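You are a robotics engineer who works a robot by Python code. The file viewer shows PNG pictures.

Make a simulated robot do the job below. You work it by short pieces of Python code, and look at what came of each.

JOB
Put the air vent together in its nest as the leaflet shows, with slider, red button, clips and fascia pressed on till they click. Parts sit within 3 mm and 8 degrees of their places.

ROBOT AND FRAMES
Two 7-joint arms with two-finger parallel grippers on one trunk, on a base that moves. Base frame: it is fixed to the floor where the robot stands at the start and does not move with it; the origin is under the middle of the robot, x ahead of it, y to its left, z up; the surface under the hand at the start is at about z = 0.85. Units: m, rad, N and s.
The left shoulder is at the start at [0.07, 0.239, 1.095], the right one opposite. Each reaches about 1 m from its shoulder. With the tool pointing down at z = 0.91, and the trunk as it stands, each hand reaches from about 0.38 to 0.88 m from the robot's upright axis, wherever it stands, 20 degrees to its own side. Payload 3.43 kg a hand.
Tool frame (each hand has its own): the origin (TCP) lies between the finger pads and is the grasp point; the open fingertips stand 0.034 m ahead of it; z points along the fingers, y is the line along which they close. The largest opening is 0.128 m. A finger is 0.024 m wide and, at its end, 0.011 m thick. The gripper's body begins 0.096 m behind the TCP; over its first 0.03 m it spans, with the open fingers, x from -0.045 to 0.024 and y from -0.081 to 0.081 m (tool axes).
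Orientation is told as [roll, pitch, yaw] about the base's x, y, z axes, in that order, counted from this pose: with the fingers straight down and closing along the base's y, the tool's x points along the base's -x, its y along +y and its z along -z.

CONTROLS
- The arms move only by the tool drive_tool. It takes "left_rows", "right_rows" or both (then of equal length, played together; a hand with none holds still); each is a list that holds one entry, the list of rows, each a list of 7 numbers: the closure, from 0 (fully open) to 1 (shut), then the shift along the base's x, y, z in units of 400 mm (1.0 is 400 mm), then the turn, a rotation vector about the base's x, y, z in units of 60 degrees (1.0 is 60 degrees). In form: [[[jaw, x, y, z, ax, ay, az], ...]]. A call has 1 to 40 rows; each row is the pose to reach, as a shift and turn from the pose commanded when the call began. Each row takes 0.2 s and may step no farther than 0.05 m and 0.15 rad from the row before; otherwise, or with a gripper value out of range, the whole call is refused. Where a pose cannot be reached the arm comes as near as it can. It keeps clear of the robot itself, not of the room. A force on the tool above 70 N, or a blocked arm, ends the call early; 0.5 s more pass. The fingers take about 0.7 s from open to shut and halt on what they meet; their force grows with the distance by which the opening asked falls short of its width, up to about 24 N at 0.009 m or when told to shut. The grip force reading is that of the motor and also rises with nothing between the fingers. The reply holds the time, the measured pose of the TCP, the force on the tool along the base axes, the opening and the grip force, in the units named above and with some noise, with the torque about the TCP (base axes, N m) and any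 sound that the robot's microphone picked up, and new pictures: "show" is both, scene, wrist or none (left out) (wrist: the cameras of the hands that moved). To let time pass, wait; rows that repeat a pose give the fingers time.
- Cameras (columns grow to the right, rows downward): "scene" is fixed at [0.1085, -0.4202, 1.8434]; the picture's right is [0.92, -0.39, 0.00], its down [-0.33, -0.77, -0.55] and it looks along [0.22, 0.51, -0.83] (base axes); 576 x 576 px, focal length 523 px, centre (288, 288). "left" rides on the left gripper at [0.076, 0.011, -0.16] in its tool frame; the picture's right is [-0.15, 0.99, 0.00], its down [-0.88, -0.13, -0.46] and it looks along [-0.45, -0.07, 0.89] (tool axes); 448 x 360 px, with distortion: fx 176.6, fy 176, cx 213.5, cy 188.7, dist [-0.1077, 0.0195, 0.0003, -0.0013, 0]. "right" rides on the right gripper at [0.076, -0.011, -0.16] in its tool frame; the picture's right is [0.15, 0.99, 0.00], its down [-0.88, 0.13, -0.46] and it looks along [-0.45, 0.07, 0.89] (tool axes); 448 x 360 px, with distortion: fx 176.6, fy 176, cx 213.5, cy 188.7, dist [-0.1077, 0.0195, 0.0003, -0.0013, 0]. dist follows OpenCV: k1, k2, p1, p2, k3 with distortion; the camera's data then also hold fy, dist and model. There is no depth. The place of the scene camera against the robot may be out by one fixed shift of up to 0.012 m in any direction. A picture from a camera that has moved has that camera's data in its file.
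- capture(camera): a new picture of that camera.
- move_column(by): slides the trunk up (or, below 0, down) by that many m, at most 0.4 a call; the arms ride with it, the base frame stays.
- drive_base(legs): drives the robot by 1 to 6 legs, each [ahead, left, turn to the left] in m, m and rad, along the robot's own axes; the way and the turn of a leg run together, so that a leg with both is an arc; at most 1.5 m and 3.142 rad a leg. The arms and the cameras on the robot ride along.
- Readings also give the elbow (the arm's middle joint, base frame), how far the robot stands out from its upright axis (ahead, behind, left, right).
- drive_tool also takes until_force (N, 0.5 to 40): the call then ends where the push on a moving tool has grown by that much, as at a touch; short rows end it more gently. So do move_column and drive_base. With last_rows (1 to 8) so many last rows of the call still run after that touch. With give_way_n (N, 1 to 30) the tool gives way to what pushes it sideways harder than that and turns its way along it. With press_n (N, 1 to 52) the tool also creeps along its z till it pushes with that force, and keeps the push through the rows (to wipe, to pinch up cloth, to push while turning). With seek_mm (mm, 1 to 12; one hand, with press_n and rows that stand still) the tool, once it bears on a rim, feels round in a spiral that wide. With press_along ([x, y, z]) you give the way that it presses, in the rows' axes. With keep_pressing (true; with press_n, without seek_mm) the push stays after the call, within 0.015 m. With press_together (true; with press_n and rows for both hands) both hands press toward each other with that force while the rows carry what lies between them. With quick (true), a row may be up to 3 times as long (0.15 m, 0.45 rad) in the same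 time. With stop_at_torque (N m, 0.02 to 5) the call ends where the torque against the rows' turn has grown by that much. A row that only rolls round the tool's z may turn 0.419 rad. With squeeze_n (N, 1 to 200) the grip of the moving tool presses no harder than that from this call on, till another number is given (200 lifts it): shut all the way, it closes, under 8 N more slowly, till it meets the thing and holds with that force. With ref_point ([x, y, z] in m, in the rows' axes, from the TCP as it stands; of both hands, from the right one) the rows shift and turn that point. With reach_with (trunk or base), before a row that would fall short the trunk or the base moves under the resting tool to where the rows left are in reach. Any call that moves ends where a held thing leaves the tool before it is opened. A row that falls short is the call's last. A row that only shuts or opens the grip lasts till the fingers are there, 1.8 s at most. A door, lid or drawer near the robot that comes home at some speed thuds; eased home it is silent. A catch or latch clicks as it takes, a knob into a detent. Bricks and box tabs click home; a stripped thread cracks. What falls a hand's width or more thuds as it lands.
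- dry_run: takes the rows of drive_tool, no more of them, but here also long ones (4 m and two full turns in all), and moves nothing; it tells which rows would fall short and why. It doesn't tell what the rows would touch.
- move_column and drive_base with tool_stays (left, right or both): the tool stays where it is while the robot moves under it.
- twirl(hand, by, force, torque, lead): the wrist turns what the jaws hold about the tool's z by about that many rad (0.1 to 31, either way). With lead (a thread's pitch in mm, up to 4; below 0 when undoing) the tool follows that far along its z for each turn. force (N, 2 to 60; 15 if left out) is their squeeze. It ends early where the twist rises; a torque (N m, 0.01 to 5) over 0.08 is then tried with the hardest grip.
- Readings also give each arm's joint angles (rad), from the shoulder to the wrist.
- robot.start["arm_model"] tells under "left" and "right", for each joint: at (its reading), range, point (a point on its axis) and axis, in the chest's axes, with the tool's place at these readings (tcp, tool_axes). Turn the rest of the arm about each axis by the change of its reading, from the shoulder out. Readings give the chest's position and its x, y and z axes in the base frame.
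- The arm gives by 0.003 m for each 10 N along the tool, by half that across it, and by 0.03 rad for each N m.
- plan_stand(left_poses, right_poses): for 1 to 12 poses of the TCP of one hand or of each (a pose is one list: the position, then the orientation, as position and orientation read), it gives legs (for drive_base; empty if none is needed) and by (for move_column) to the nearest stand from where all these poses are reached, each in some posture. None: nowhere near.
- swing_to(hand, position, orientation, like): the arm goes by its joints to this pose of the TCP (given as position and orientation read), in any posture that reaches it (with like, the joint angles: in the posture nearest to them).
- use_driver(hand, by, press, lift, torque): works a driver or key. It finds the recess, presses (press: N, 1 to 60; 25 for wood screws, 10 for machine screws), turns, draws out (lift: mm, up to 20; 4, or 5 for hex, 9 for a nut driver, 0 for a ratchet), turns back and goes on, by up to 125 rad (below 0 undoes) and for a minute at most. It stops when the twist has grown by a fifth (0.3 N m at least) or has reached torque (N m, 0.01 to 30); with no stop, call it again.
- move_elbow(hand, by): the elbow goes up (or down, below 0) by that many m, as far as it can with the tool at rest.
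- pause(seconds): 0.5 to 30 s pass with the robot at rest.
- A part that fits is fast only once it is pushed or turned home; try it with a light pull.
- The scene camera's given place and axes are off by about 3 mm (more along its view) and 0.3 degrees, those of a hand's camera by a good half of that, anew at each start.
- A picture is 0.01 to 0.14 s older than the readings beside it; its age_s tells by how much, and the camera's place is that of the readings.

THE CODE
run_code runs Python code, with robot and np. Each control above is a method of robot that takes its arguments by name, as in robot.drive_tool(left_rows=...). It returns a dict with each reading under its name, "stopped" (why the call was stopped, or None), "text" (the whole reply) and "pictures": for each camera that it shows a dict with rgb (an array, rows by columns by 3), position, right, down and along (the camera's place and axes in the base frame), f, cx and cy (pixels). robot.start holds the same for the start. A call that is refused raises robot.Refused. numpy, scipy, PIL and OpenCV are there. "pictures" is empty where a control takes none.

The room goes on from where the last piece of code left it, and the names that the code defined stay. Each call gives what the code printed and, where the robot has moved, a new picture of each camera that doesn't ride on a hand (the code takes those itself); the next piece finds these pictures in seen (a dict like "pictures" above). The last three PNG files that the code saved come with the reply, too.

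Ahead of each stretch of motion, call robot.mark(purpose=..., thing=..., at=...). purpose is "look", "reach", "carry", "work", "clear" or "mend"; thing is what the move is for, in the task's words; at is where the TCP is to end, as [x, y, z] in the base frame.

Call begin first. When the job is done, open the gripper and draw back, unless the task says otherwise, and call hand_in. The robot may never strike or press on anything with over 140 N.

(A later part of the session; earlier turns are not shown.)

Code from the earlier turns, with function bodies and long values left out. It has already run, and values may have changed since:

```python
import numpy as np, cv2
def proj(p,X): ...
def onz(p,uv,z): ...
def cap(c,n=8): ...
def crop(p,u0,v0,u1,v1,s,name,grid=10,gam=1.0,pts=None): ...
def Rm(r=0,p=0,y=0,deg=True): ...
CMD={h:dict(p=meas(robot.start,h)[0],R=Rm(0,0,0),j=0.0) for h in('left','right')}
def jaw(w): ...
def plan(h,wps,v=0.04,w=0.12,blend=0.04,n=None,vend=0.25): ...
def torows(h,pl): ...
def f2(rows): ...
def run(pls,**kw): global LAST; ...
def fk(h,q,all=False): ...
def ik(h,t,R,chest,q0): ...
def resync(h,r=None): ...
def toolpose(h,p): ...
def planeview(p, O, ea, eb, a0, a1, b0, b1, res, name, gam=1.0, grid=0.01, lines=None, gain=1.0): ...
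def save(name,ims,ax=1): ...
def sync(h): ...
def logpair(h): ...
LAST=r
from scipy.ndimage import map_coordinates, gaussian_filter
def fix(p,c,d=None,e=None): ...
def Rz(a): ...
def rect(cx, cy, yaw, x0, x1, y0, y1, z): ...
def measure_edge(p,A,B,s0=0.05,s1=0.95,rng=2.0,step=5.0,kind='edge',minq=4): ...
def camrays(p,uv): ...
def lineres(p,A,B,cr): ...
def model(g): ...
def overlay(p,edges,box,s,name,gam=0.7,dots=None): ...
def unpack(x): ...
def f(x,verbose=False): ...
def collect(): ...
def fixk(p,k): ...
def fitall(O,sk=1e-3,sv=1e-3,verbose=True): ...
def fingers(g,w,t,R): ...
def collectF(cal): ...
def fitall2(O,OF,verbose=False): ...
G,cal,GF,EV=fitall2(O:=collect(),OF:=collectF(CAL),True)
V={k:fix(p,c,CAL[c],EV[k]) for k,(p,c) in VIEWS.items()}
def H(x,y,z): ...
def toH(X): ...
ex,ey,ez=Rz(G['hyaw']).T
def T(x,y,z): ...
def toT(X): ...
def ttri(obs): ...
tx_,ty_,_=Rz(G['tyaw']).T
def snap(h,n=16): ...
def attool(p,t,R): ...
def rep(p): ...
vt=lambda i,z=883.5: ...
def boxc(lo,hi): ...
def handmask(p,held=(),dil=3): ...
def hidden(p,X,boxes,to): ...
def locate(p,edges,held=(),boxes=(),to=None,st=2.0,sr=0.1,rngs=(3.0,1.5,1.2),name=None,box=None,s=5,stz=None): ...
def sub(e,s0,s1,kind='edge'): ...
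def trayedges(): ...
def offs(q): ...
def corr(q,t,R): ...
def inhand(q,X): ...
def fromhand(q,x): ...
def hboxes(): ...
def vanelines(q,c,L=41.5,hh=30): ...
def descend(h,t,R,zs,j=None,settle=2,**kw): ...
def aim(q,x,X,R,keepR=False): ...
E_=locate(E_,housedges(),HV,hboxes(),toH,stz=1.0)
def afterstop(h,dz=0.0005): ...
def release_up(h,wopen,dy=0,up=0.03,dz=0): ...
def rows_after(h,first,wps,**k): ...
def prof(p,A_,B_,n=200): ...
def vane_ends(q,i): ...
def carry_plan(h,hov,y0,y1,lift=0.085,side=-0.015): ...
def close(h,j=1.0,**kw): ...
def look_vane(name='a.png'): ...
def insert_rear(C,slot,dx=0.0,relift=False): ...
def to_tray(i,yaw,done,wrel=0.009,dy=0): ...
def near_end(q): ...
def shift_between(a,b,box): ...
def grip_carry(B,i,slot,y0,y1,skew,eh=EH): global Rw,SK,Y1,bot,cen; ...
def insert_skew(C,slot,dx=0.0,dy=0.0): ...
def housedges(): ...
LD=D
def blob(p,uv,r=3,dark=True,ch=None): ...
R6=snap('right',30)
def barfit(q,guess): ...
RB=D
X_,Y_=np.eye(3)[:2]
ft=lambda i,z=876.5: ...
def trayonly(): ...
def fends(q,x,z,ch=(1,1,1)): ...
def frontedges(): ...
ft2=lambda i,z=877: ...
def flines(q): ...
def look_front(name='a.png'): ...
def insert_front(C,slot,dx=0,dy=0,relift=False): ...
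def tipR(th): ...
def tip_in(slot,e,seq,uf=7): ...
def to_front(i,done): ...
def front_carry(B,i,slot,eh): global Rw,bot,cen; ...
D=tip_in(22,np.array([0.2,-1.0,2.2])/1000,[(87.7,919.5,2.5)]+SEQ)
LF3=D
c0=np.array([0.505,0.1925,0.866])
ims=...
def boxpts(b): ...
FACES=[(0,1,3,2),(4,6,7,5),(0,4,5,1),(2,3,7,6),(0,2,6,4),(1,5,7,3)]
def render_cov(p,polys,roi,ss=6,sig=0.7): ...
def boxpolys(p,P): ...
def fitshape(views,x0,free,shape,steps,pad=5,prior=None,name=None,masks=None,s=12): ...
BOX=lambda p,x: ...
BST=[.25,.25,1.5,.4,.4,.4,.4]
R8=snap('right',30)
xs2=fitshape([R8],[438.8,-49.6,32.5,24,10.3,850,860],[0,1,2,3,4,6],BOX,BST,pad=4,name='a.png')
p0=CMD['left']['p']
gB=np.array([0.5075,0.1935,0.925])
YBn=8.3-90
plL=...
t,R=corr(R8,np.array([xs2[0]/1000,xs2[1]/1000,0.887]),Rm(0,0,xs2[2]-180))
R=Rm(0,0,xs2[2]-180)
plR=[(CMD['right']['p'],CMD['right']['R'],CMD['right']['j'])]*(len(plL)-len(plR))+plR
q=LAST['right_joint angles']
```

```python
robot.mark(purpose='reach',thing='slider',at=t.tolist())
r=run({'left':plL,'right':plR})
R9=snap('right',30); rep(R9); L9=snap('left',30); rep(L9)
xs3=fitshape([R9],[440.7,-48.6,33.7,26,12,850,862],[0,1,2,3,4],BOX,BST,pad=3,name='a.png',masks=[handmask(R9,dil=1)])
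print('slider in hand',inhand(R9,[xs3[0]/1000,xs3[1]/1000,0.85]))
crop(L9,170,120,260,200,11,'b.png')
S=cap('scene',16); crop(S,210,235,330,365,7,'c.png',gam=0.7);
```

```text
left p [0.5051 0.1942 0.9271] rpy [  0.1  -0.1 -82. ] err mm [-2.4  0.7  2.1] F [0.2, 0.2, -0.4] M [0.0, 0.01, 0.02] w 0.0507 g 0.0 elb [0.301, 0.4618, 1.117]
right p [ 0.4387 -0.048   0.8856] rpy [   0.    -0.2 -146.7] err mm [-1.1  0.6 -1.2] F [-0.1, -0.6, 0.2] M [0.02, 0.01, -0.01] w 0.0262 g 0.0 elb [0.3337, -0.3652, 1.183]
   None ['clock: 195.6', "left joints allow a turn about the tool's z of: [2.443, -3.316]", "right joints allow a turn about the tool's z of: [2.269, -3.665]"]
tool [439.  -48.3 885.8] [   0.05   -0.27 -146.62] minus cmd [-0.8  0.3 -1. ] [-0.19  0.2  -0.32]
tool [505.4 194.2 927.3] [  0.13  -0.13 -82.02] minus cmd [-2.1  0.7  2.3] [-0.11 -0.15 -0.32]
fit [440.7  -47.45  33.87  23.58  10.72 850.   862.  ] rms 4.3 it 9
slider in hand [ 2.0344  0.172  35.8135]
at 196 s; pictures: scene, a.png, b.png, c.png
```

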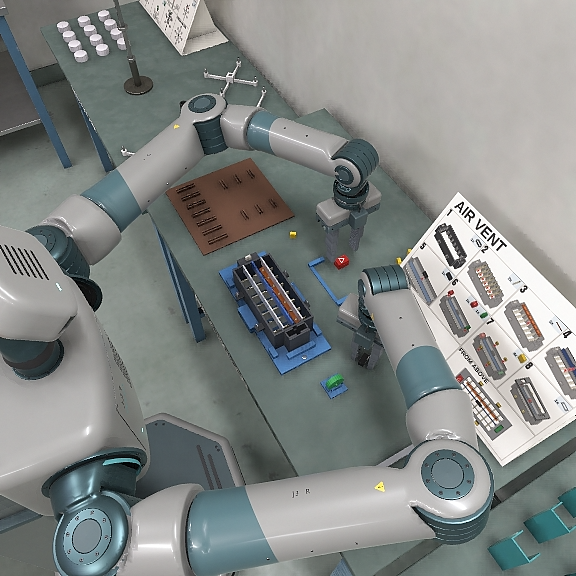

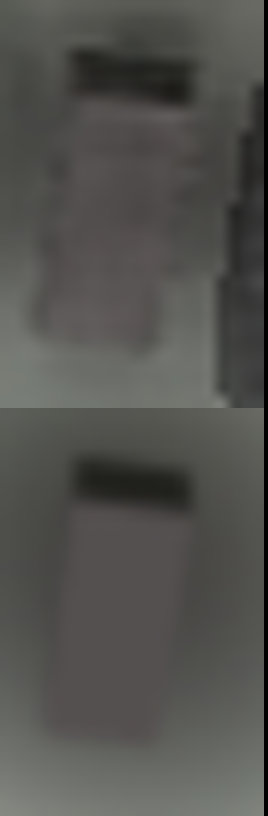

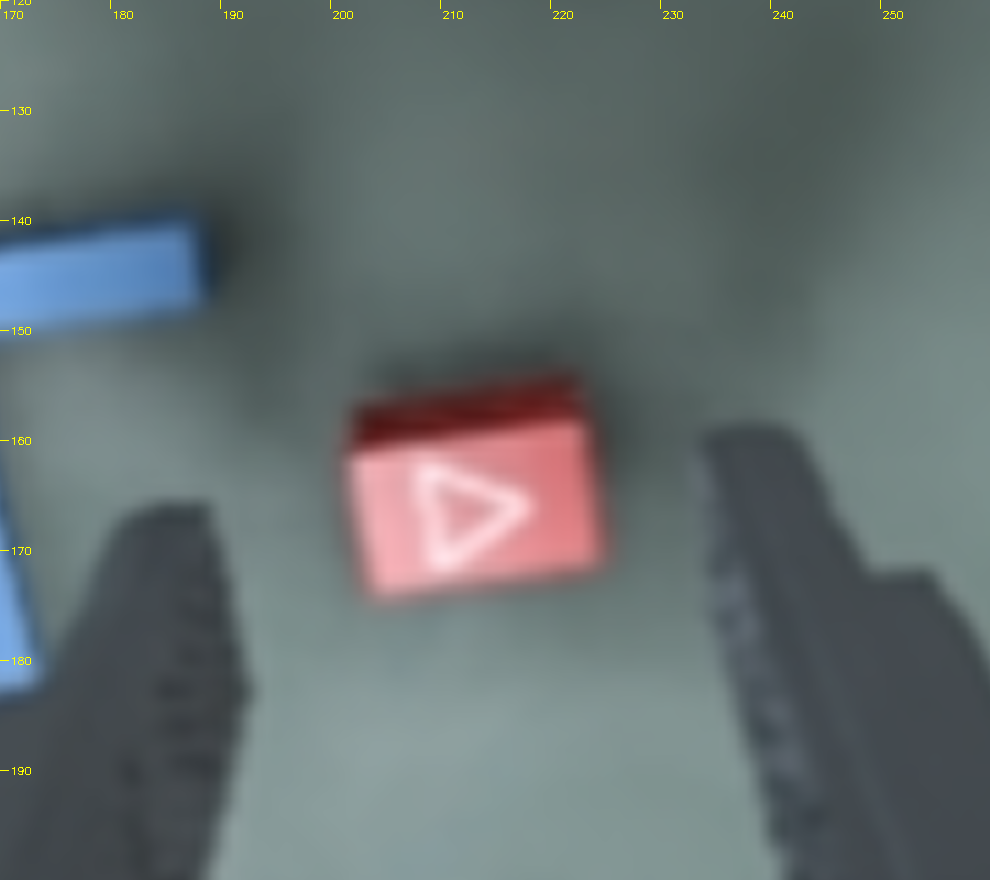

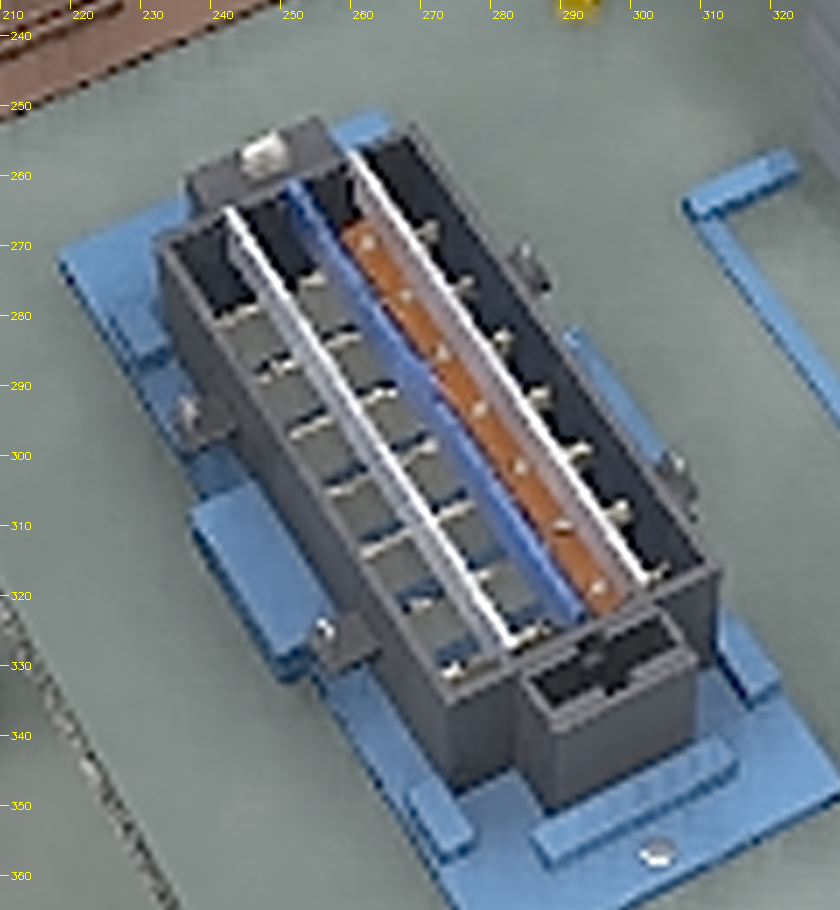

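```python
def trimask(p,c,r=5):
    m=handmask(p,dil=1); g=p['rgbf'][...,1]; uv=proj(p,c); cv2.circle(m,(int(round(uv[0])),int(round(uv[1]))),r,1,-1); return m
m=handmask(L9,dil=1); cv2.fillPoly(m,[np.int32([[206,160],[220,165],[209,173]])],1)
xr2=fitshape([L9],[507.5,191.5,8.3,30,20,850,866],[0,1,2,3,4,6],BOX,BST,pad=4,name='a.png',masks=[m])
tB=np.array([xr2[0]/1000,xr2[1]/1000,0.8915])+Rm(0,0,xr2[2]-90)[:,0]*0.002
t,_=corr(L9,tB,Rm(0,0,xr2[2]-90)); t[2]+=0.0008
plL=plan('left',[(t,Rm(0,0,xr2[2]-90),jaw(0.044))],v=0.012)
c=CMD['right']; plR=[(c['p'],c['R'],1.0)]*len(plL)
robot.mark(purpose='reach',thing='slider and red button',at=t.tolist())
r=run({'left':plL,'right':plR})
R10=snap('right',30); L10=snap('left',30); rep(L10)
save('b.png',[crop(R10,190,145,240,200,12,None,gam=0.6),crop(L10,175,145,250,200,10,None)])
```

```text
fit [505.89 193.26   8.11  27.01  18.35 850.   869.28] rms 8.9 it 9
left p [0.5058 0.1953 0.8926] rpy [  0.   -0.1 -82. ] err mm [-1.9  0.7  2.6] F [-0.1, 0.3, 0.0] M [0.03, -0.01, -0.02] w 0.0448 g 0.1 elb [0.2968, 0.4652, 1.0962]
right p [ 0.4406 -0.0477  0.886 ] rpy [   0.1   -0.4 -146.2] err mm [ 0.8  0.9 -0.8] F [0.1, -0.3, -0.4] M [-0.02, 0.0, 0.0] w 0.0113 g 23.6 elb [0.334, -0.3658, 1.1813]
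   None ['clock: 197.2', "left joints allow a turn about the tool's z of: [2.443, -3.316]", "right joints allow a turn about the tool's z of: [2.269, -3.665]"]
tool [506.5 195.  892.8] [ -0.03  -0.09 -82.02] minus cmd [-1.2  0.4  2.9] [-0.09  0.02 -0.14]
at 197 s; pictures: scene, a.png, b.png
```

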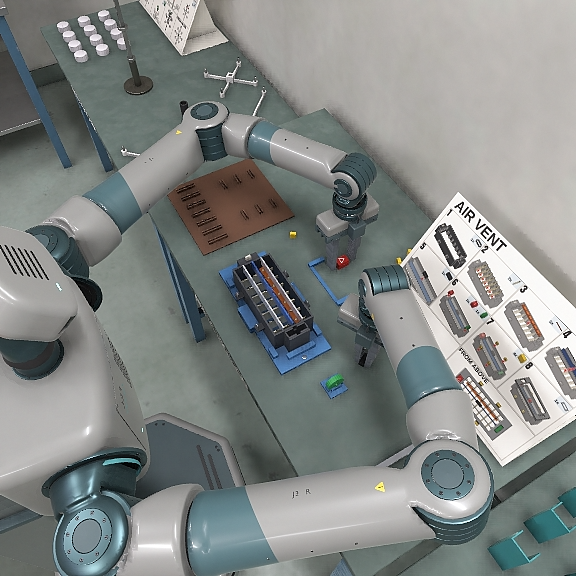

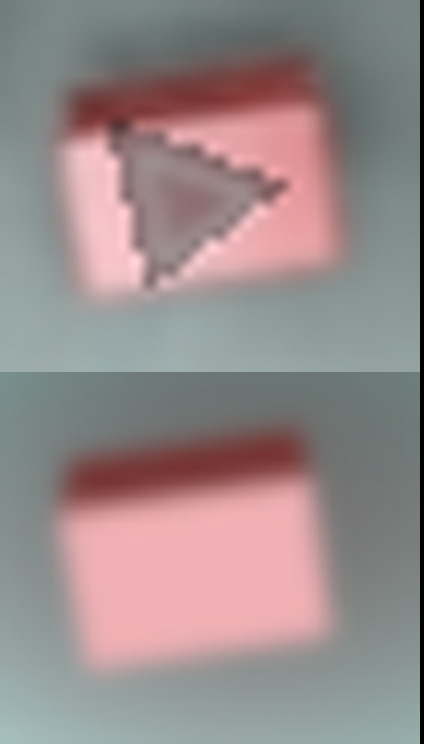

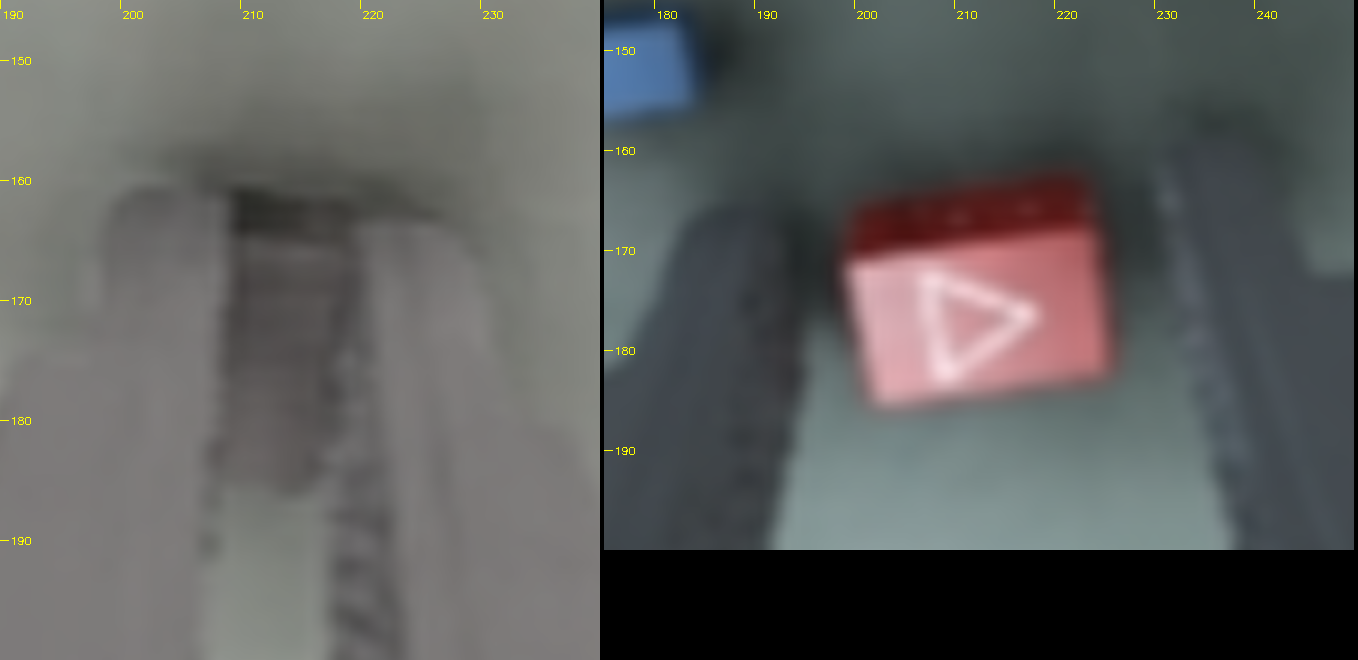

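```python
close('left'); L11=snap('left',30)
Rw=Rm(0,0,G['hyaw']-90); sb=np.array([1.0,0,35.8])
hov=H(0,0,937)-Rw@sb/1000-np.array([1.3,0.3,-0.4])/1000
p0=CMD['right']['p']
plR=plan('right',[(p0+[0,0,0.03],None,None),(p0+[-0.01,0.005,0.10],Rm(0,0,-138),None),(hov+[0.006,-0.01,0.025],Rw,None),(hov+[0,0,0.015],None,None),(hov,None,None)],v=0.025,w=0.11,blend=0.03)
p1=CMD['left']['p']; park=np.array([0.36,0.43,1.0])
plL=plan('left',[(p1+[0,0,0.03],None,None),(p1+[-0.005,0.04,0.08],None,None),(np.array([0.45,0.38,0.995]),None,None),(park,Rm(0,0,G['hyaw']-90),None)],v=0.04,blend=0.05)
plR=[(CMD['right']['p'],CMD['right']['R'],1.0)]*2+plR
print(len(plL),len(plR),robot.dry_run(left_rows=f2(torows('left',plL+[plL[-1]]*(len(plR)-len(plL)))),right_rows=f2(torows('right',plR)))['text'])
robot.mark(purpose='carry',thing='slider',at=H(0,0,959).tolist())
r=run({'left':plL,'right':plR})
C=snap('right',30); C=locate(C,housedges(),[((-14,-7,22),(14,7,37))],hboxes(),toH,stz=1.0); print(toH(C['t']))
overlay(C,[e[:2] for e in housedges()],np.array([140,50,290,240]),5.5,'a.png',dots=C['dots']); crop(C,190,135,240,205,14,'b.png',gam=0.7);
```

```text
left p [0.5055 0.1958 0.8924] rpy [  0.   -0.1 -82. ] err mm [-2.2  1.2  2.4] F [1.0, 0.5, 0.6] M [0.03, -0.02, 0.0] w 0.028 g 23.7 elb [0.2995, 0.4647, 1.0998]
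   None ['clock: 198.0', "left joints allow a turn about the tool's z of: [2.443, -3.316]"]
11 18 every row is in reach
left p [0.3573 0.4297 1.0019] rpy [ -0.2   0.2 -83.5] err mm [-2.7 -0.3  1.9] F [0.2, 0.6, -0.1] M [0.03, 0.03, 0.01] w 0.028 g 23.6 elb [0.1047, 0.6279, 1.1308]
right p [0.3116 0.1414 0.9731] rpy [  0.   -0.1 -83.6] err mm [-0.1  2.6 -0.1] F [-0.2, 0.6, 0.1] M [0.01, -0.01, -0.01] w 0.0113 g 24.4 elb [0.342, -0.1979, 1.224]
   None ['clock: 202.0', "left joints allow a turn about the tool's z of: [2.269, -3.665]", "right joints allow a turn about the tool's z of: [3.491, -3.142]"]
locate: shift [ 0.96 -0.81 -0.34] turn [-0.01 -0.    0.02] sd [0.15 0.17 0.38] edge res [-0.1, 0.1, -0.0, 0.1, -0.1]
tool [312.9 140.2 972.8] [ -0.01  -0.11 -83.62] minus cmd [ 1.1  1.4 -0.4] [-0.11 -0.   -0.26]
[ -0.0369   0.0868 972.7532]
at 202 s; pictures: scene, a.png, b.png
```

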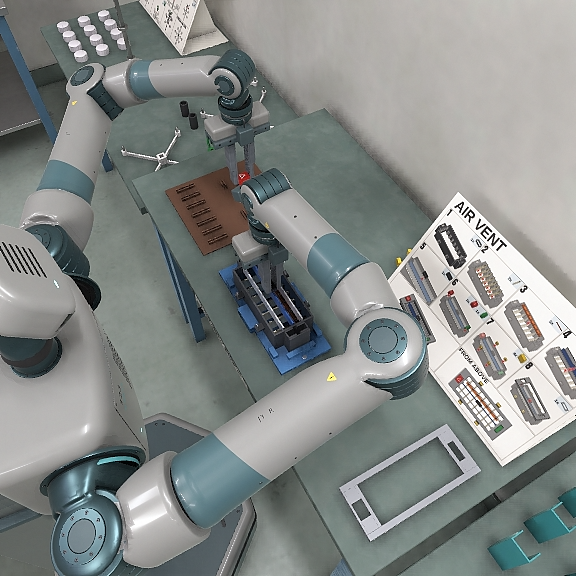

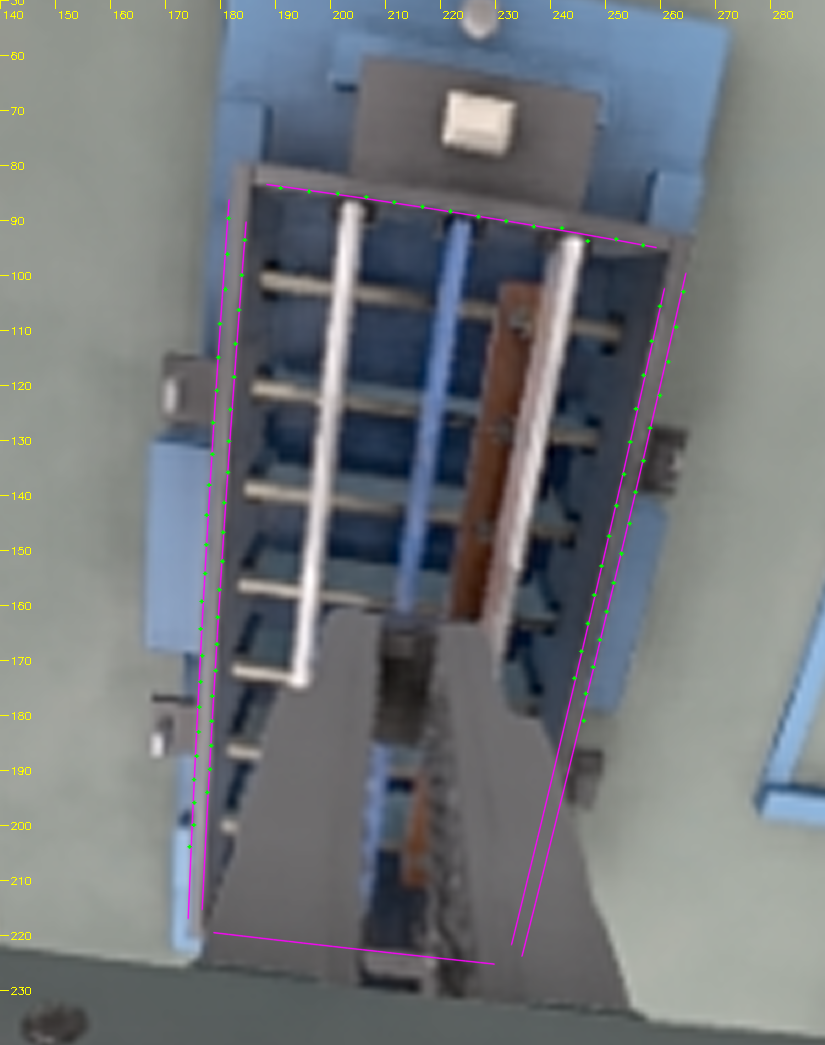

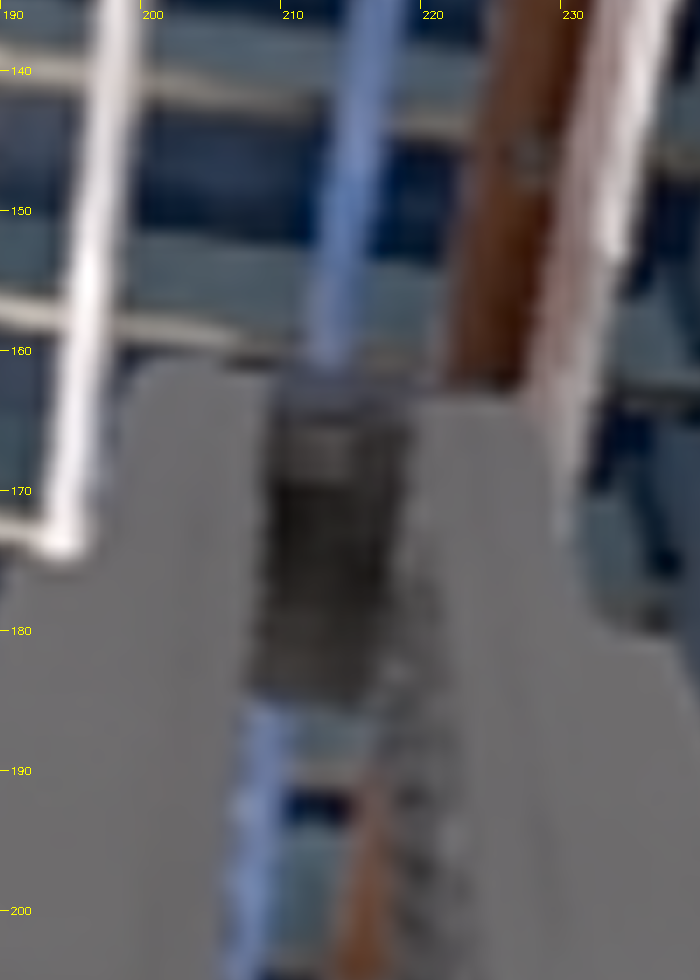

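```python
def edge_along(q,A_,B_,ch=None,m=30):
    pr=prof(q,A_,B_); g=gaussian_filter(pr,(8,0),order=(1,0)); g=np.linalg.norm(g,axis=1) if ch is None else g@np.array(ch,float)
    i=m+np.argmax(g[m:-m]); return A_+(B_-A_)*i/199
for nm,q in(('hover',C),('table',R10),('open',R9)):
    a=inhand(q,edge_along(q,fromhand(q,[10,0,35.8]),fromhand(q,[19,0,35.8]),(1,1,1)))
    print(nm,'near bottom',a[0].round(2),[ (h,inhand(q,edge_along(q,fromhand(q,[-7,-1,35.8-h]),fromhand(q,[-17,-1,35.8-h]),(1,1,1)))[0].round(2),inhand(q,edge_along(q,fromhand(q,[10,0,35.8-h]),fromhand(q,[15.5,0,35.8-h]),(-1,-1,-1)))[0].round(2)) for h in(10,11,12)])
for x in(-22,0,22):
    uv=measure_edge(C,H(x,15,923),H(x,85,923),kind='ridge'); print(x,toH(onz(C,uv,0.923))[:,0].round(1),'end',toH(edge_along(C,H(x,84,923),H(x,94,923),(-1,-1,-2)))[1].round(2))
uv=measure_edge(C,H(0,-70,923),H(0,-25,923),kind='ridge'); print(toH(onz(C,uv,0.923))[:,0].round(1))
# tab against the vane's ends, from the picture in the tray
save('a.png',[planeview(V['L4'],T(53.5,0,853),-ty_,ez,-0.02,0.1,0.0,0.045,0.0001,None,grid=0.005),planeview(LF3,H(1.5,0,899),ey,ez,-0.02,0.1,0.0,0.045,0.0001,None,grid=0.005)],0)
```

```text
hover near bottom 13.75 [(10, np.float64(-12.78), np.float64(12.05)), (11, np.float64(-12.28), np.float64(12.4)), (12, np.float64(-11.72), np.float64(12.76))]
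table near bottom 13.53 [(10, np.float64(-12.78), np.float64(12.54)), (11, np.float64(-12.28), np.float64(12.9)), (12, np.float64(-11.77), np.float64(13.23))]
open near bottom 13.48 [(10, np.float64(-12.53), np.float64(12.68)), (11, np.float64(-12.03), np.float64(13.04)), (12, np.float64(-11.52), np.float64(13.4))]
-22 [-22.  -22.  -21.9 -22.2 -22.2 -22.  -22.  -22.2 -22.  -21.9 -22.2] end 88.87
0 [-1.3 -0.6 -1.1 -1.  -0.6 -1.2 -0.3 -0.2 -0.1 -0.3 -0.1] end 88.37
22 [21.9 21.7 21.7 21.7 21.9 21.7 21.8 21.9 21.9 21.7 21.7] end 88.92
[ 0.3  0.1  0.  -0.6 -0.8]
at 202 s; pictures: a.png
```

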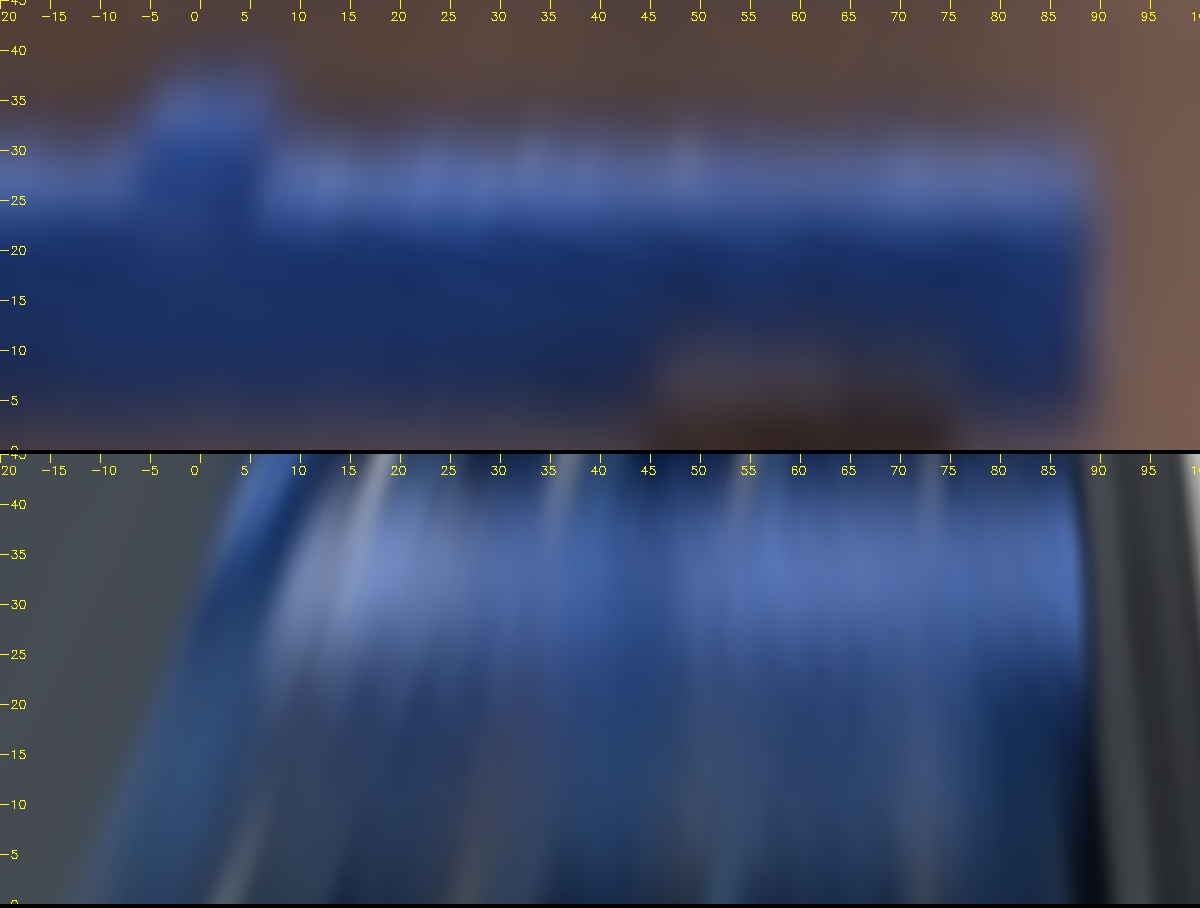

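```python
sb=np.array([1.0,0,35.8]); HS=[((-14,-7,22),(14,7,37))]
t,R=aim(C,sb,H(-0.3,-0.4,920),Rw,keepR=True)
r=descend('right',t,R,t[2]+(np.array([935.5,934,932.5,931,929.5,928,926.5,925,924,923,922,921,920])-920)/1000,settle=1,until_force=5); afterstop('right',0)
def look_s():
    D=snap('right',24); D=locate(D,housedges(),HS,hboxes(),toH,stz=1.0); print('slider bottom',toH(fromhand(D,sb)))
    crop(D,190,135,240,205,12,'b.png',gam=0.7); return D
D=look_s()
```

```text
right p [0.3119 0.1398 0.961 ] rpy [  0.1   0.  -83.8] err mm [0.2 2.4 4.8] F [-0.6, 2.1, 0.3] M [0.04, -0.01, -0.02] w 0.0113 g 24.3 elb [0.3406, -0.1982, 1.2165]
   stopped in row 10 (right hand): the force on the tool changed by as much as was asked; the commanded pose now lies on the row's line, as far along as the tool got ['clock: 204.5', "right joints allow a turn about the tool's z of: [3.491, -3.142]", 'heard: snap', "stopped in row 10 (right hand): the force on the tool changed by as much as was asked; the commanded pose now lies on the row's line, as far along as the tool got"]
locate: shift [ 0.87 -0.41 -0.26] turn [-0.01  0.   -0.01] sd [0.13 0.15 0.34] edge res [-0.0, 0.1, -0.0, 0.0, -0.1]
tool [312.9 139.3 961. ] [  0.01  -0.05 -83.7 ] minus cmd [ 1.3  1.9 -0. ] [-0.05 -0.02 -0.34]
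slider bottom [ -0.1022   0.1301 925.1553]
at 204 s; pictures: scene, b.png
```

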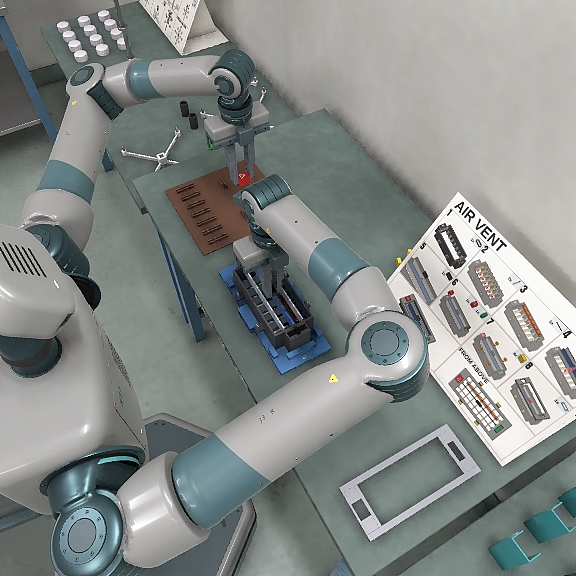

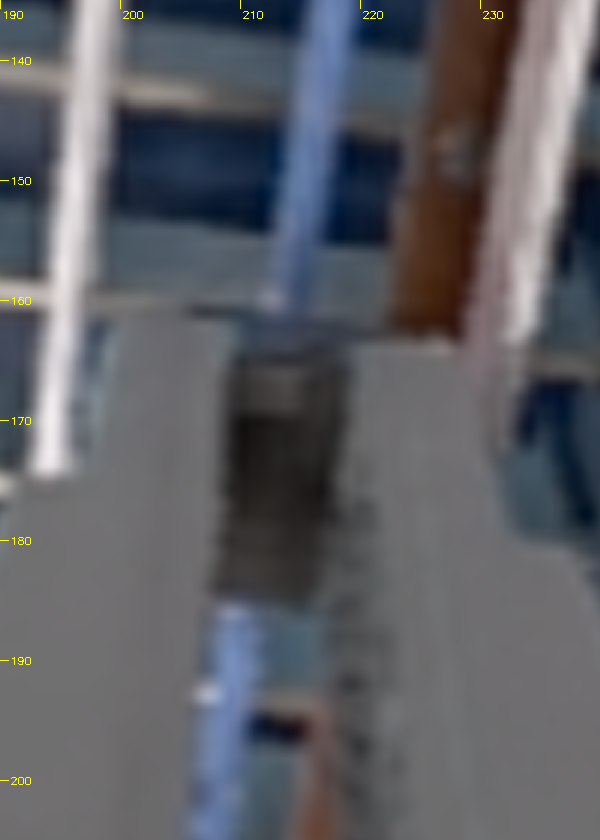

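```python
robot.mark(purpose='work',thing='slider',at=H(0,0,959).tolist())
c=CMD['right']; t=c['p']+ey*(-0.0003)
r=descend('right',t,c['R'],t[2]-np.array([1.2,2.4,3.6,4.6,5.4,5.4])/1000)
D=look_s()
```

```text
right p [0.3114 0.1397 0.9608] rpy [  0.5   0.1 -83.7] err mm [-0.3  2.6  5.2] F [2.4, 3.3, 11.2] M [0.02, -0.12, 0.0] w 0.0113 g 23.6 elb [0.3406, -0.1982, 1.2165]
   None ['clock: 205.7', "right joints allow a turn about the tool's z of: [3.316, -3.142]"]
locate: shift [ 0.71 -0.6   0.16] turn [-0.01 -0.    0.02] sd [0.13 0.15 0.34] edge res [-0.0, 0.1, 0.0, 0.0, 0.0]
tool [312.3 139.2 960.7] [  0.41   0.08 -83.69] minus cmd [0.6 2.1 5.1] [ 0.13 -0.4  -0.33]
slider bottom [ -0.4905   0.1691 924.948 ]
at 206 s; pictures: scene, b.png
```

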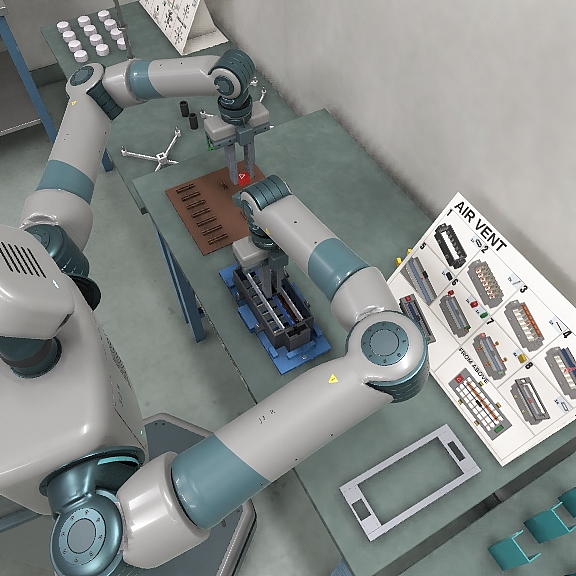

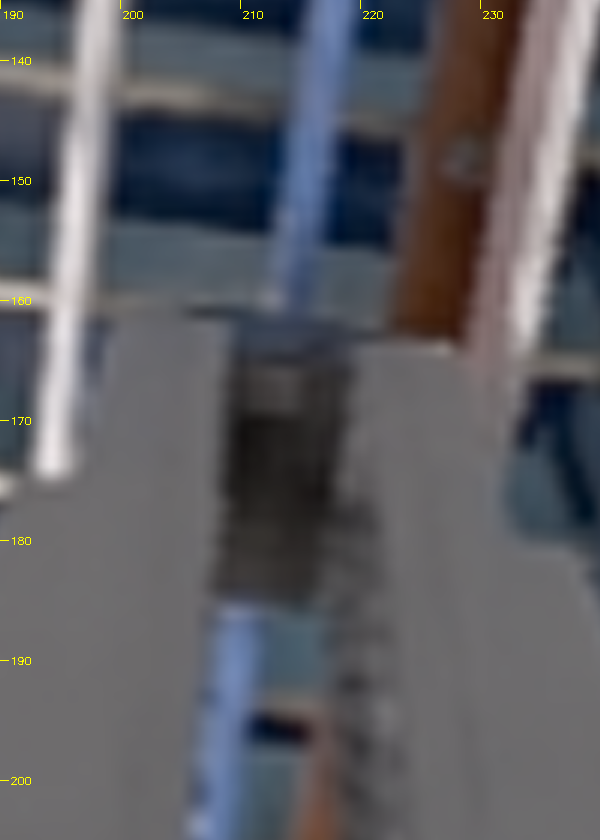

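```python
RS=D
ims=[planeview(q,H(0,-105,913),-ey,ex,-0.022,0.022,-0.028,0.028,0.00013,None,gam=0.7,grid=0.005) for q in(V['R3'],LD,V['R4'],V['R0'],V['L4'],E_,V['S1'])]
save('a.png',[np.concatenate(ims[:4],1),np.concatenate(ims[4:]+[ims[0]*0],1)],0)
c0=np.array([0.357,-0.081,0.872])
ims=[planeview(q,c0,-Y_,X_,-0.03,0.03,-0.03,0.03,0.00016,None,gam=0.8,grid=0.005) for q in(V['R3'],V['R0'],V['R4'],R6,LD,V['S1'])]
save('b.png',[np.concatenate(ims[i:i+3],1) for i in(0,3)],0)
ims=[planeview(q,c0+[0,s*0.0055,-0.022],X_,ez,-0.03,0.03,-0.005,0.05,0.00016,None,gam=0.8,grid=0.005) for q,s in((V['R3'],1),(E_,1),(LD,1),(V['S1'],-1),(R6,-1),(V['R4'],-1))]
save('c.png',[np.concatenate(ims[i:i+3],1) for i in(0,3)],0)
```

```text
at 206 s; pictures: a.png, b.png, c.png
```

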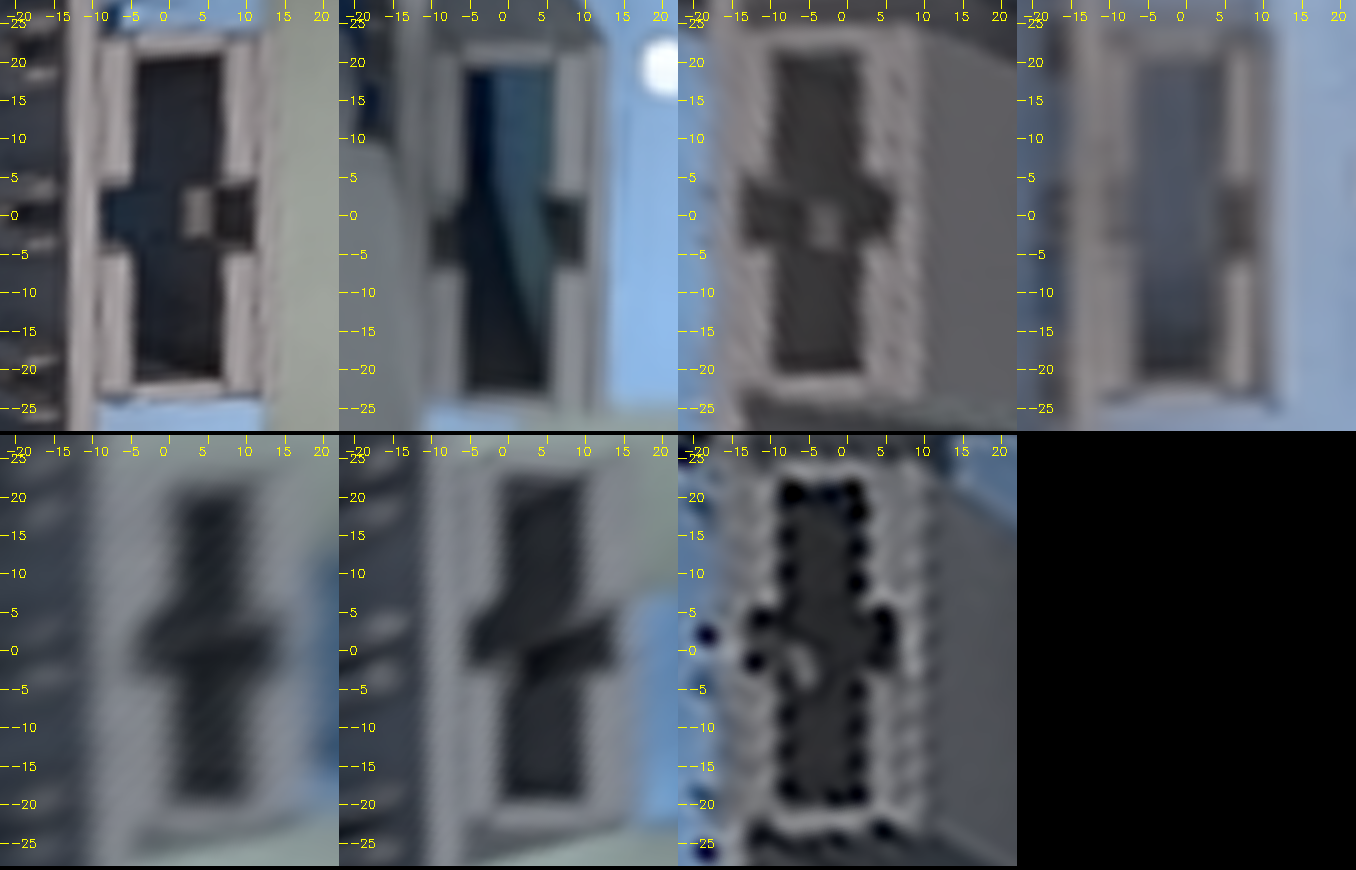

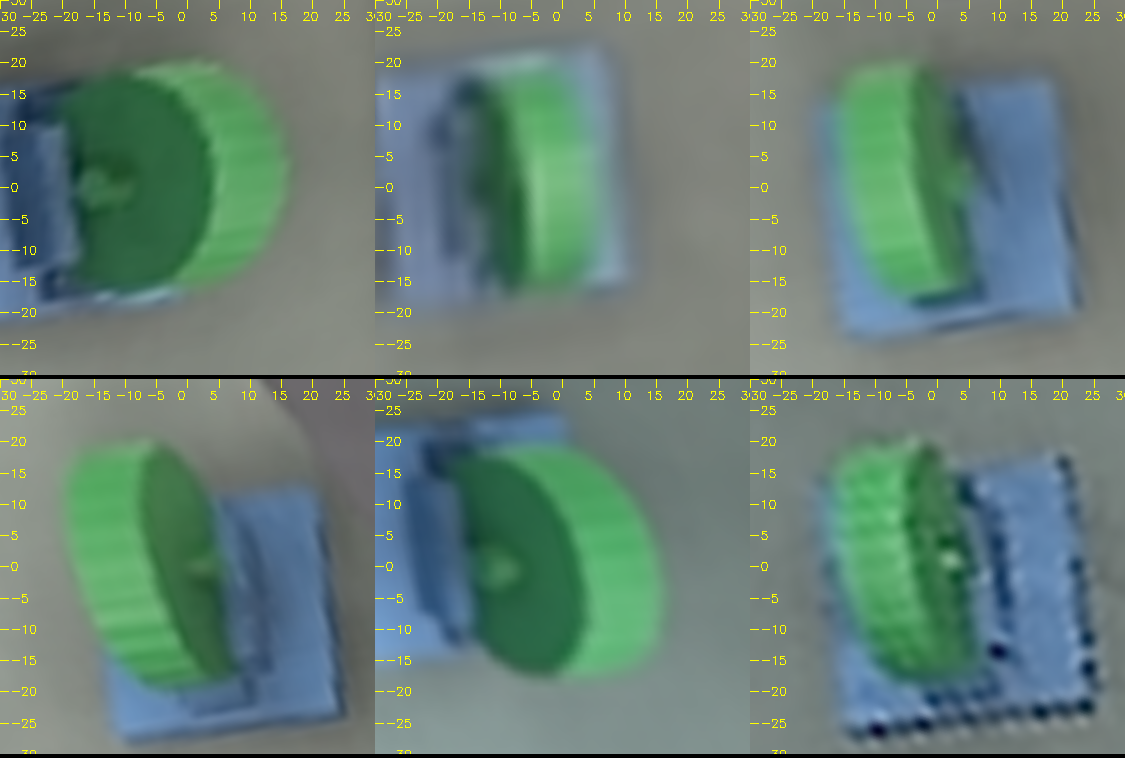

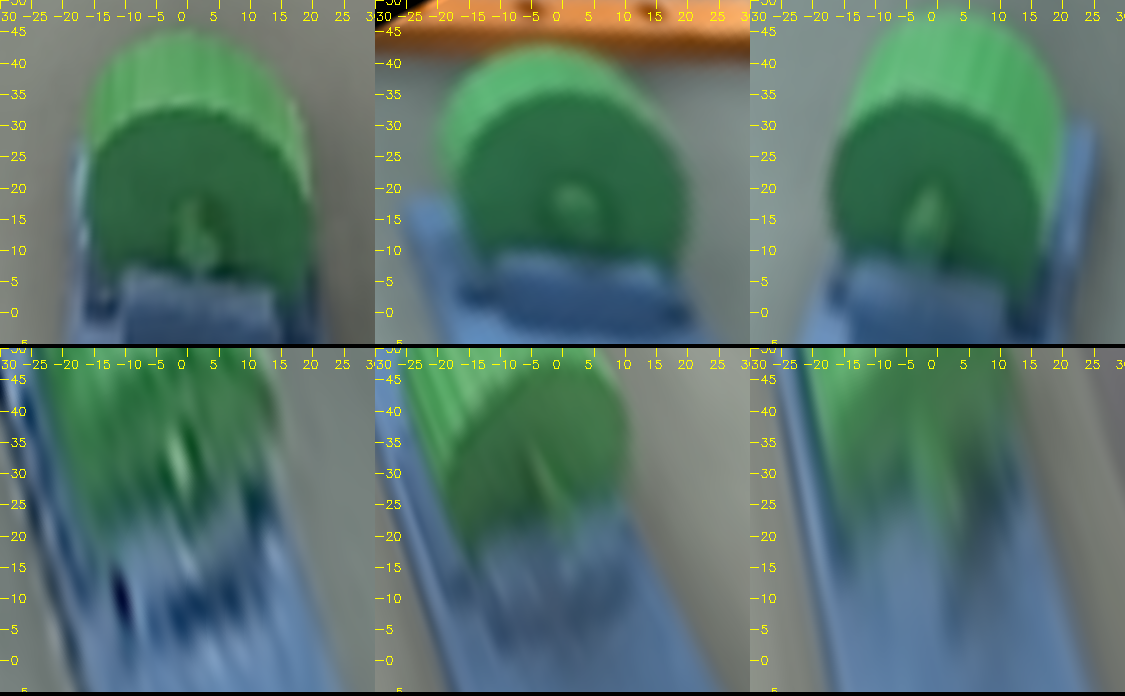

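```python
def wheelpolys(p,x):
    cx,cy,cz,yaw,r,w=x[:6]; a=np.linspace(0,2*np.pi,40,endpoint=False); Rr=Rz(yaw)
    ring=lambda y:(np.c_[r*np.cos(a),np.full(40,y),r*np.sin(a)]@Rr.T+[cx,cy,cz])/1000
    A_,B_=ring(-w/2),ring(w/2); P=np.r_[A_,B_]
    hull=cv2.convexHull(proj(p,P).astype(np.float32),returnPoints=False).ravel()
    s=Rr[:,1]@(p['position']*1000-[cx,cy,cz])
    return [P[hull],B_ if s>w/2 else A_ if s<-w/2 else None]
def greenview(p):
    q=dict(p); a=p['rgbf']; g=(a[...,1]-(a[...,0]+a[...,2])/2)/(a.sum(2)+30)*600; q['rgbf']=np.stack([g,g,g],-1).clip(0,255)+0*a; return q
def lowmask(p,z=864):
    m=np.zeros(p['rgb'].shape[:2],np.uint8); uv=proj(p,boxpts([357.5,-76,6.6,46,22,850,z])); cv2.fillConvexPoly(m,cv2.convexHull(np.int32(uv)),1); return m
vs=[V['R3'],LD,V['S1'],V['R4'],R6]
xw=fitshape([greenview(v) for v in vs],[357.5,-75.5,872,6.6,18,10.3],[0,1,2,3,4,5],wheelpolys,[.3,.3,.3,1.5,.3,.3],pad=3,name='a.png',masks=[lowmask(vs[0]),lowmask(vs[1]),None,None,None],s=7)
```

```text
fit [357.5  -76.11 871.89   3.92  17.74   8.26] rms 12.9 it 8
at 206 s; pictures: a.png
```

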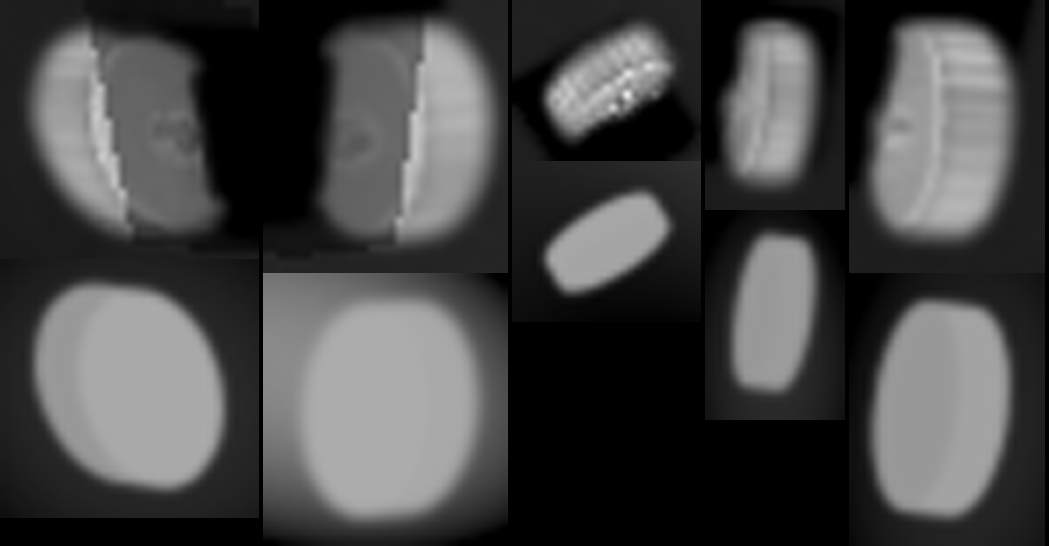

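```python
def button_inhand(q,zb=43.0,h=19):
    red=(1,-0.5,-0.5)
    nb=np.mean([inhand(q,edge_along(q,fromhand(q,[3,y,zb]),fromhand(q,[12,y,zb]),(-1,.5,.5)))[0] for y in(-6,0,6)])
    nt=np.mean([inhand(q,edge_along(q,fromhand(q,[3,y,zb-h]),fromhand(q,[12,y,zb-h]),(-1,-1,-1)))[0] for y in(-9,9)])
    ftp=np.mean([inhand(q,edge_along(q,fromhand(q,[-6,y,zb-h]),fromhand(q,[-16,y,zb-h]),(-1,.5,.5)))[0] for y in(-9,5,9)])
    print('near bottom %.2f near top %.2f far top %.2f'%(nb,nt,ftp)); return (nb+nt)/4+ftp/2
bx=button_inhand(L11); print(bx)
robot.mark(purpose='clear',thing='slider',at=(CMD['right']['p']+[0,0,0.04]).tolist())
c=CMD['right']; p=c['p']+[0,0,0.0052]
run({'right':[(p,c['R'],1.0)]+[(p,c['R'],jaw(0.018))]*3})
p0=CMD['right']['p']; gW=np.array([0.3565,-0.0755,0.935])
plR=plan('right',[(p0+[0,0,0.022],None,None),(p0+[0.003,-0.02,0.035],Rm(0,0,-75),None),(gW+[0,0.005,0.045],Rm(0,0,5.5),jaw(0.026)),(gW,None,None)],v=0.025,w=0.13,blend=0.03)
RwL=Rm(0,0,G['hyaw']-90); bb=np.array([bx,0,43.0])
hov=H(0,106.8,926)-RwL@bb/1000-np.array([-0.8,-0.3,1.3])/1000
plL=plan('left',[(hov+[0.003,0.01,0.03],RwL,None),(hov+[0,0,0.018],None,None),(hov,None,None)],v=0.028,blend=0.03)
plL=[(CMD['left']['p'],CMD['left']['R'],1.0)]*(len(plR)-len(plL))+plL
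print([(round(a[0][1],3),round(b[0][1],3)) for a,b in zip(plL,plR)])
robot.mark(purpose='carry',thing='red button',at=H(0,108.8,952).tolist())
r=run({'left':plL,'right':plR})
HBt=[((-13,-15,22),(9,15,44))]
C=snap('left',24); C=locate(C,housedges(),HBt,hboxes(),toH,stz=1.0); print(toH(fromhand(C,bb)),button_inhand(C))
overlay(C,[e[:2] for e in housedges()],np.array([140,110,290,240]),7,'a.png',dots=C['dots'])
RW=snap('right',30); rep(RW); crop(RW,170,120,260,210,9,'b.png')
S=cap('scene',16); crop(S,210,235,330,365,7,'c.png',gam=0.7);
```

```text
near bottom 7.82 near top 7.52 far top -11.09
-1.7093802345058613
right p [0.3125 0.1378 0.961 ] rpy [  0.2  -0.1 -83.7] err mm [0.8 0.7 0.2] F [-0.5, -0.4, -0.3] M [0.04, -0.02, -0.06] w 0.0185 g 0.0 elb [0.3443, -0.1977, 1.219]
   None ['clock: 206.8', "right joints allow a turn about the tool's z of: [3.491, -3.142]"]
[(np.float64(0.43), np.float64(0.137)), (np.float64(0.43), np.float64(0.132)), (np.float64(0.43), np.float64(0.116)), (np.float64(0.43), np.float64(0.099)), (np.float64(0.43), np.float64(0.082)), (np.float64(0.43), np.float64(0.065)), (np.float64(0.43), np.float64(0.048)), (np.float64(0.42), np.float64(0.031)), (np.float64(0.4), np.float64(0.014)), (np.float64(0.375), np.float64(-0.003)), (np.float64(0.349), np.float64(-0.02)), (np.float64(0.323), np.float64(-0.037)), (np.float64(0.298), np.float64(-0.054)), (np.float64(0.272), np.float64(-0.069)), (np.float64(0.252), np.float64(-0.073)), (np.float64(0.248), np.float64(-0.075)), (np.float64(0.248), np.float64(-0.076))]
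left p [0.2984 0.2474 0.9706] rpy [ -0.2   0.2 -83.5] err mm [-2.8 -0.8  2.9] F [0.1, -0.6, -0.4] M [0.0, 0.01, -0.04] w 0.028 g 24.3 elb [0.2096, 0.5682, 1.14]
right p [ 0.3563 -0.0757  0.9356] rpy [0.3 0.1 5.2] err mm [-0.2 -0.2  0.6] F [-1.0, -0.1, -0.8] M [0.03, -0.01, 0.02] w 0.0254 g 0.1 elb [0.3246, -0.4121, 1.1308]
   None ['clock: 210.9', "left joints allow a turn about the tool's z of: [2.967, -3.142]", "right joints allow a turn about the tool's z of: [4.712, -1.222]"]
locate: shift [0. 0. 0.] turn [0. 0. 0.] sd [2. 2. 1.] edge res []
tool [298.4 247.2 970.5] [ -0.25   0.14 -83.5 ] minus cmd [-2.8 -1.   2.8] [ 0.11  0.26 -0.14]
Traceback (most recent call last):
  File "code76", line 22, in <module>
    C=snap('left',24); C=locate(C,housedges(),HBt,hboxes(),toH,stz=1.0); print(toH(fromhand(C,bb)),button_inhand(C))
                         ~~~~~~^^^^^^^^^^^^^^^^^^^^^^^^^^^^^^^^^^^^^^^^
  File "code25", line 39, in locate
    rep(q); q['dots']=np.concatenate([o[2] for o in O])
                      ~~~~~~~~~~~~~~^^^^^^^^^^^^^^^^^^^
ValueError: need at least one array to concatenate
at 211 s; pictures: scene
```

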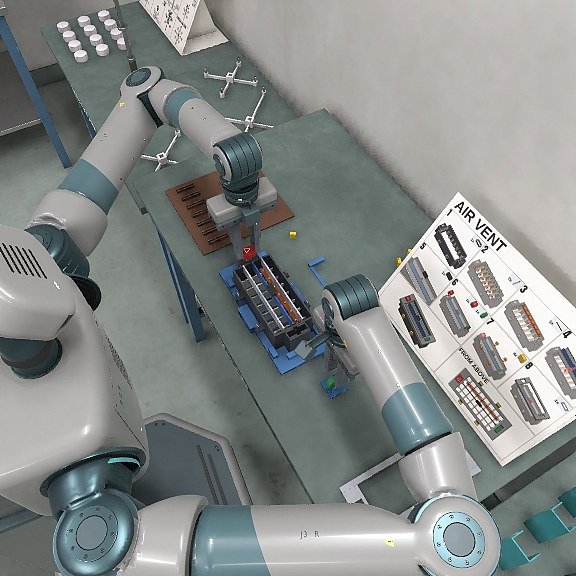

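```python
C0=snap('left',30)
crop(C0,130,100,300,240,7,'a.png',gam=0.7)
RW=snap('right',30); rep(RW); crop(RW,170,80,448,230,4.8,'b.png')
S=cap('scene',16); crop(S,210,235,330,365,7,'c.png',gam=0.7);
```

```text
tool [356.7 -75.6 936.1] [0.33 0.06 5.2 ] minus cmd [ 0.2 -0.1  1.1] [ 0.32  0.09 -0.3 ]
at 211 s; pictures: a.png, b.png, c.png
```

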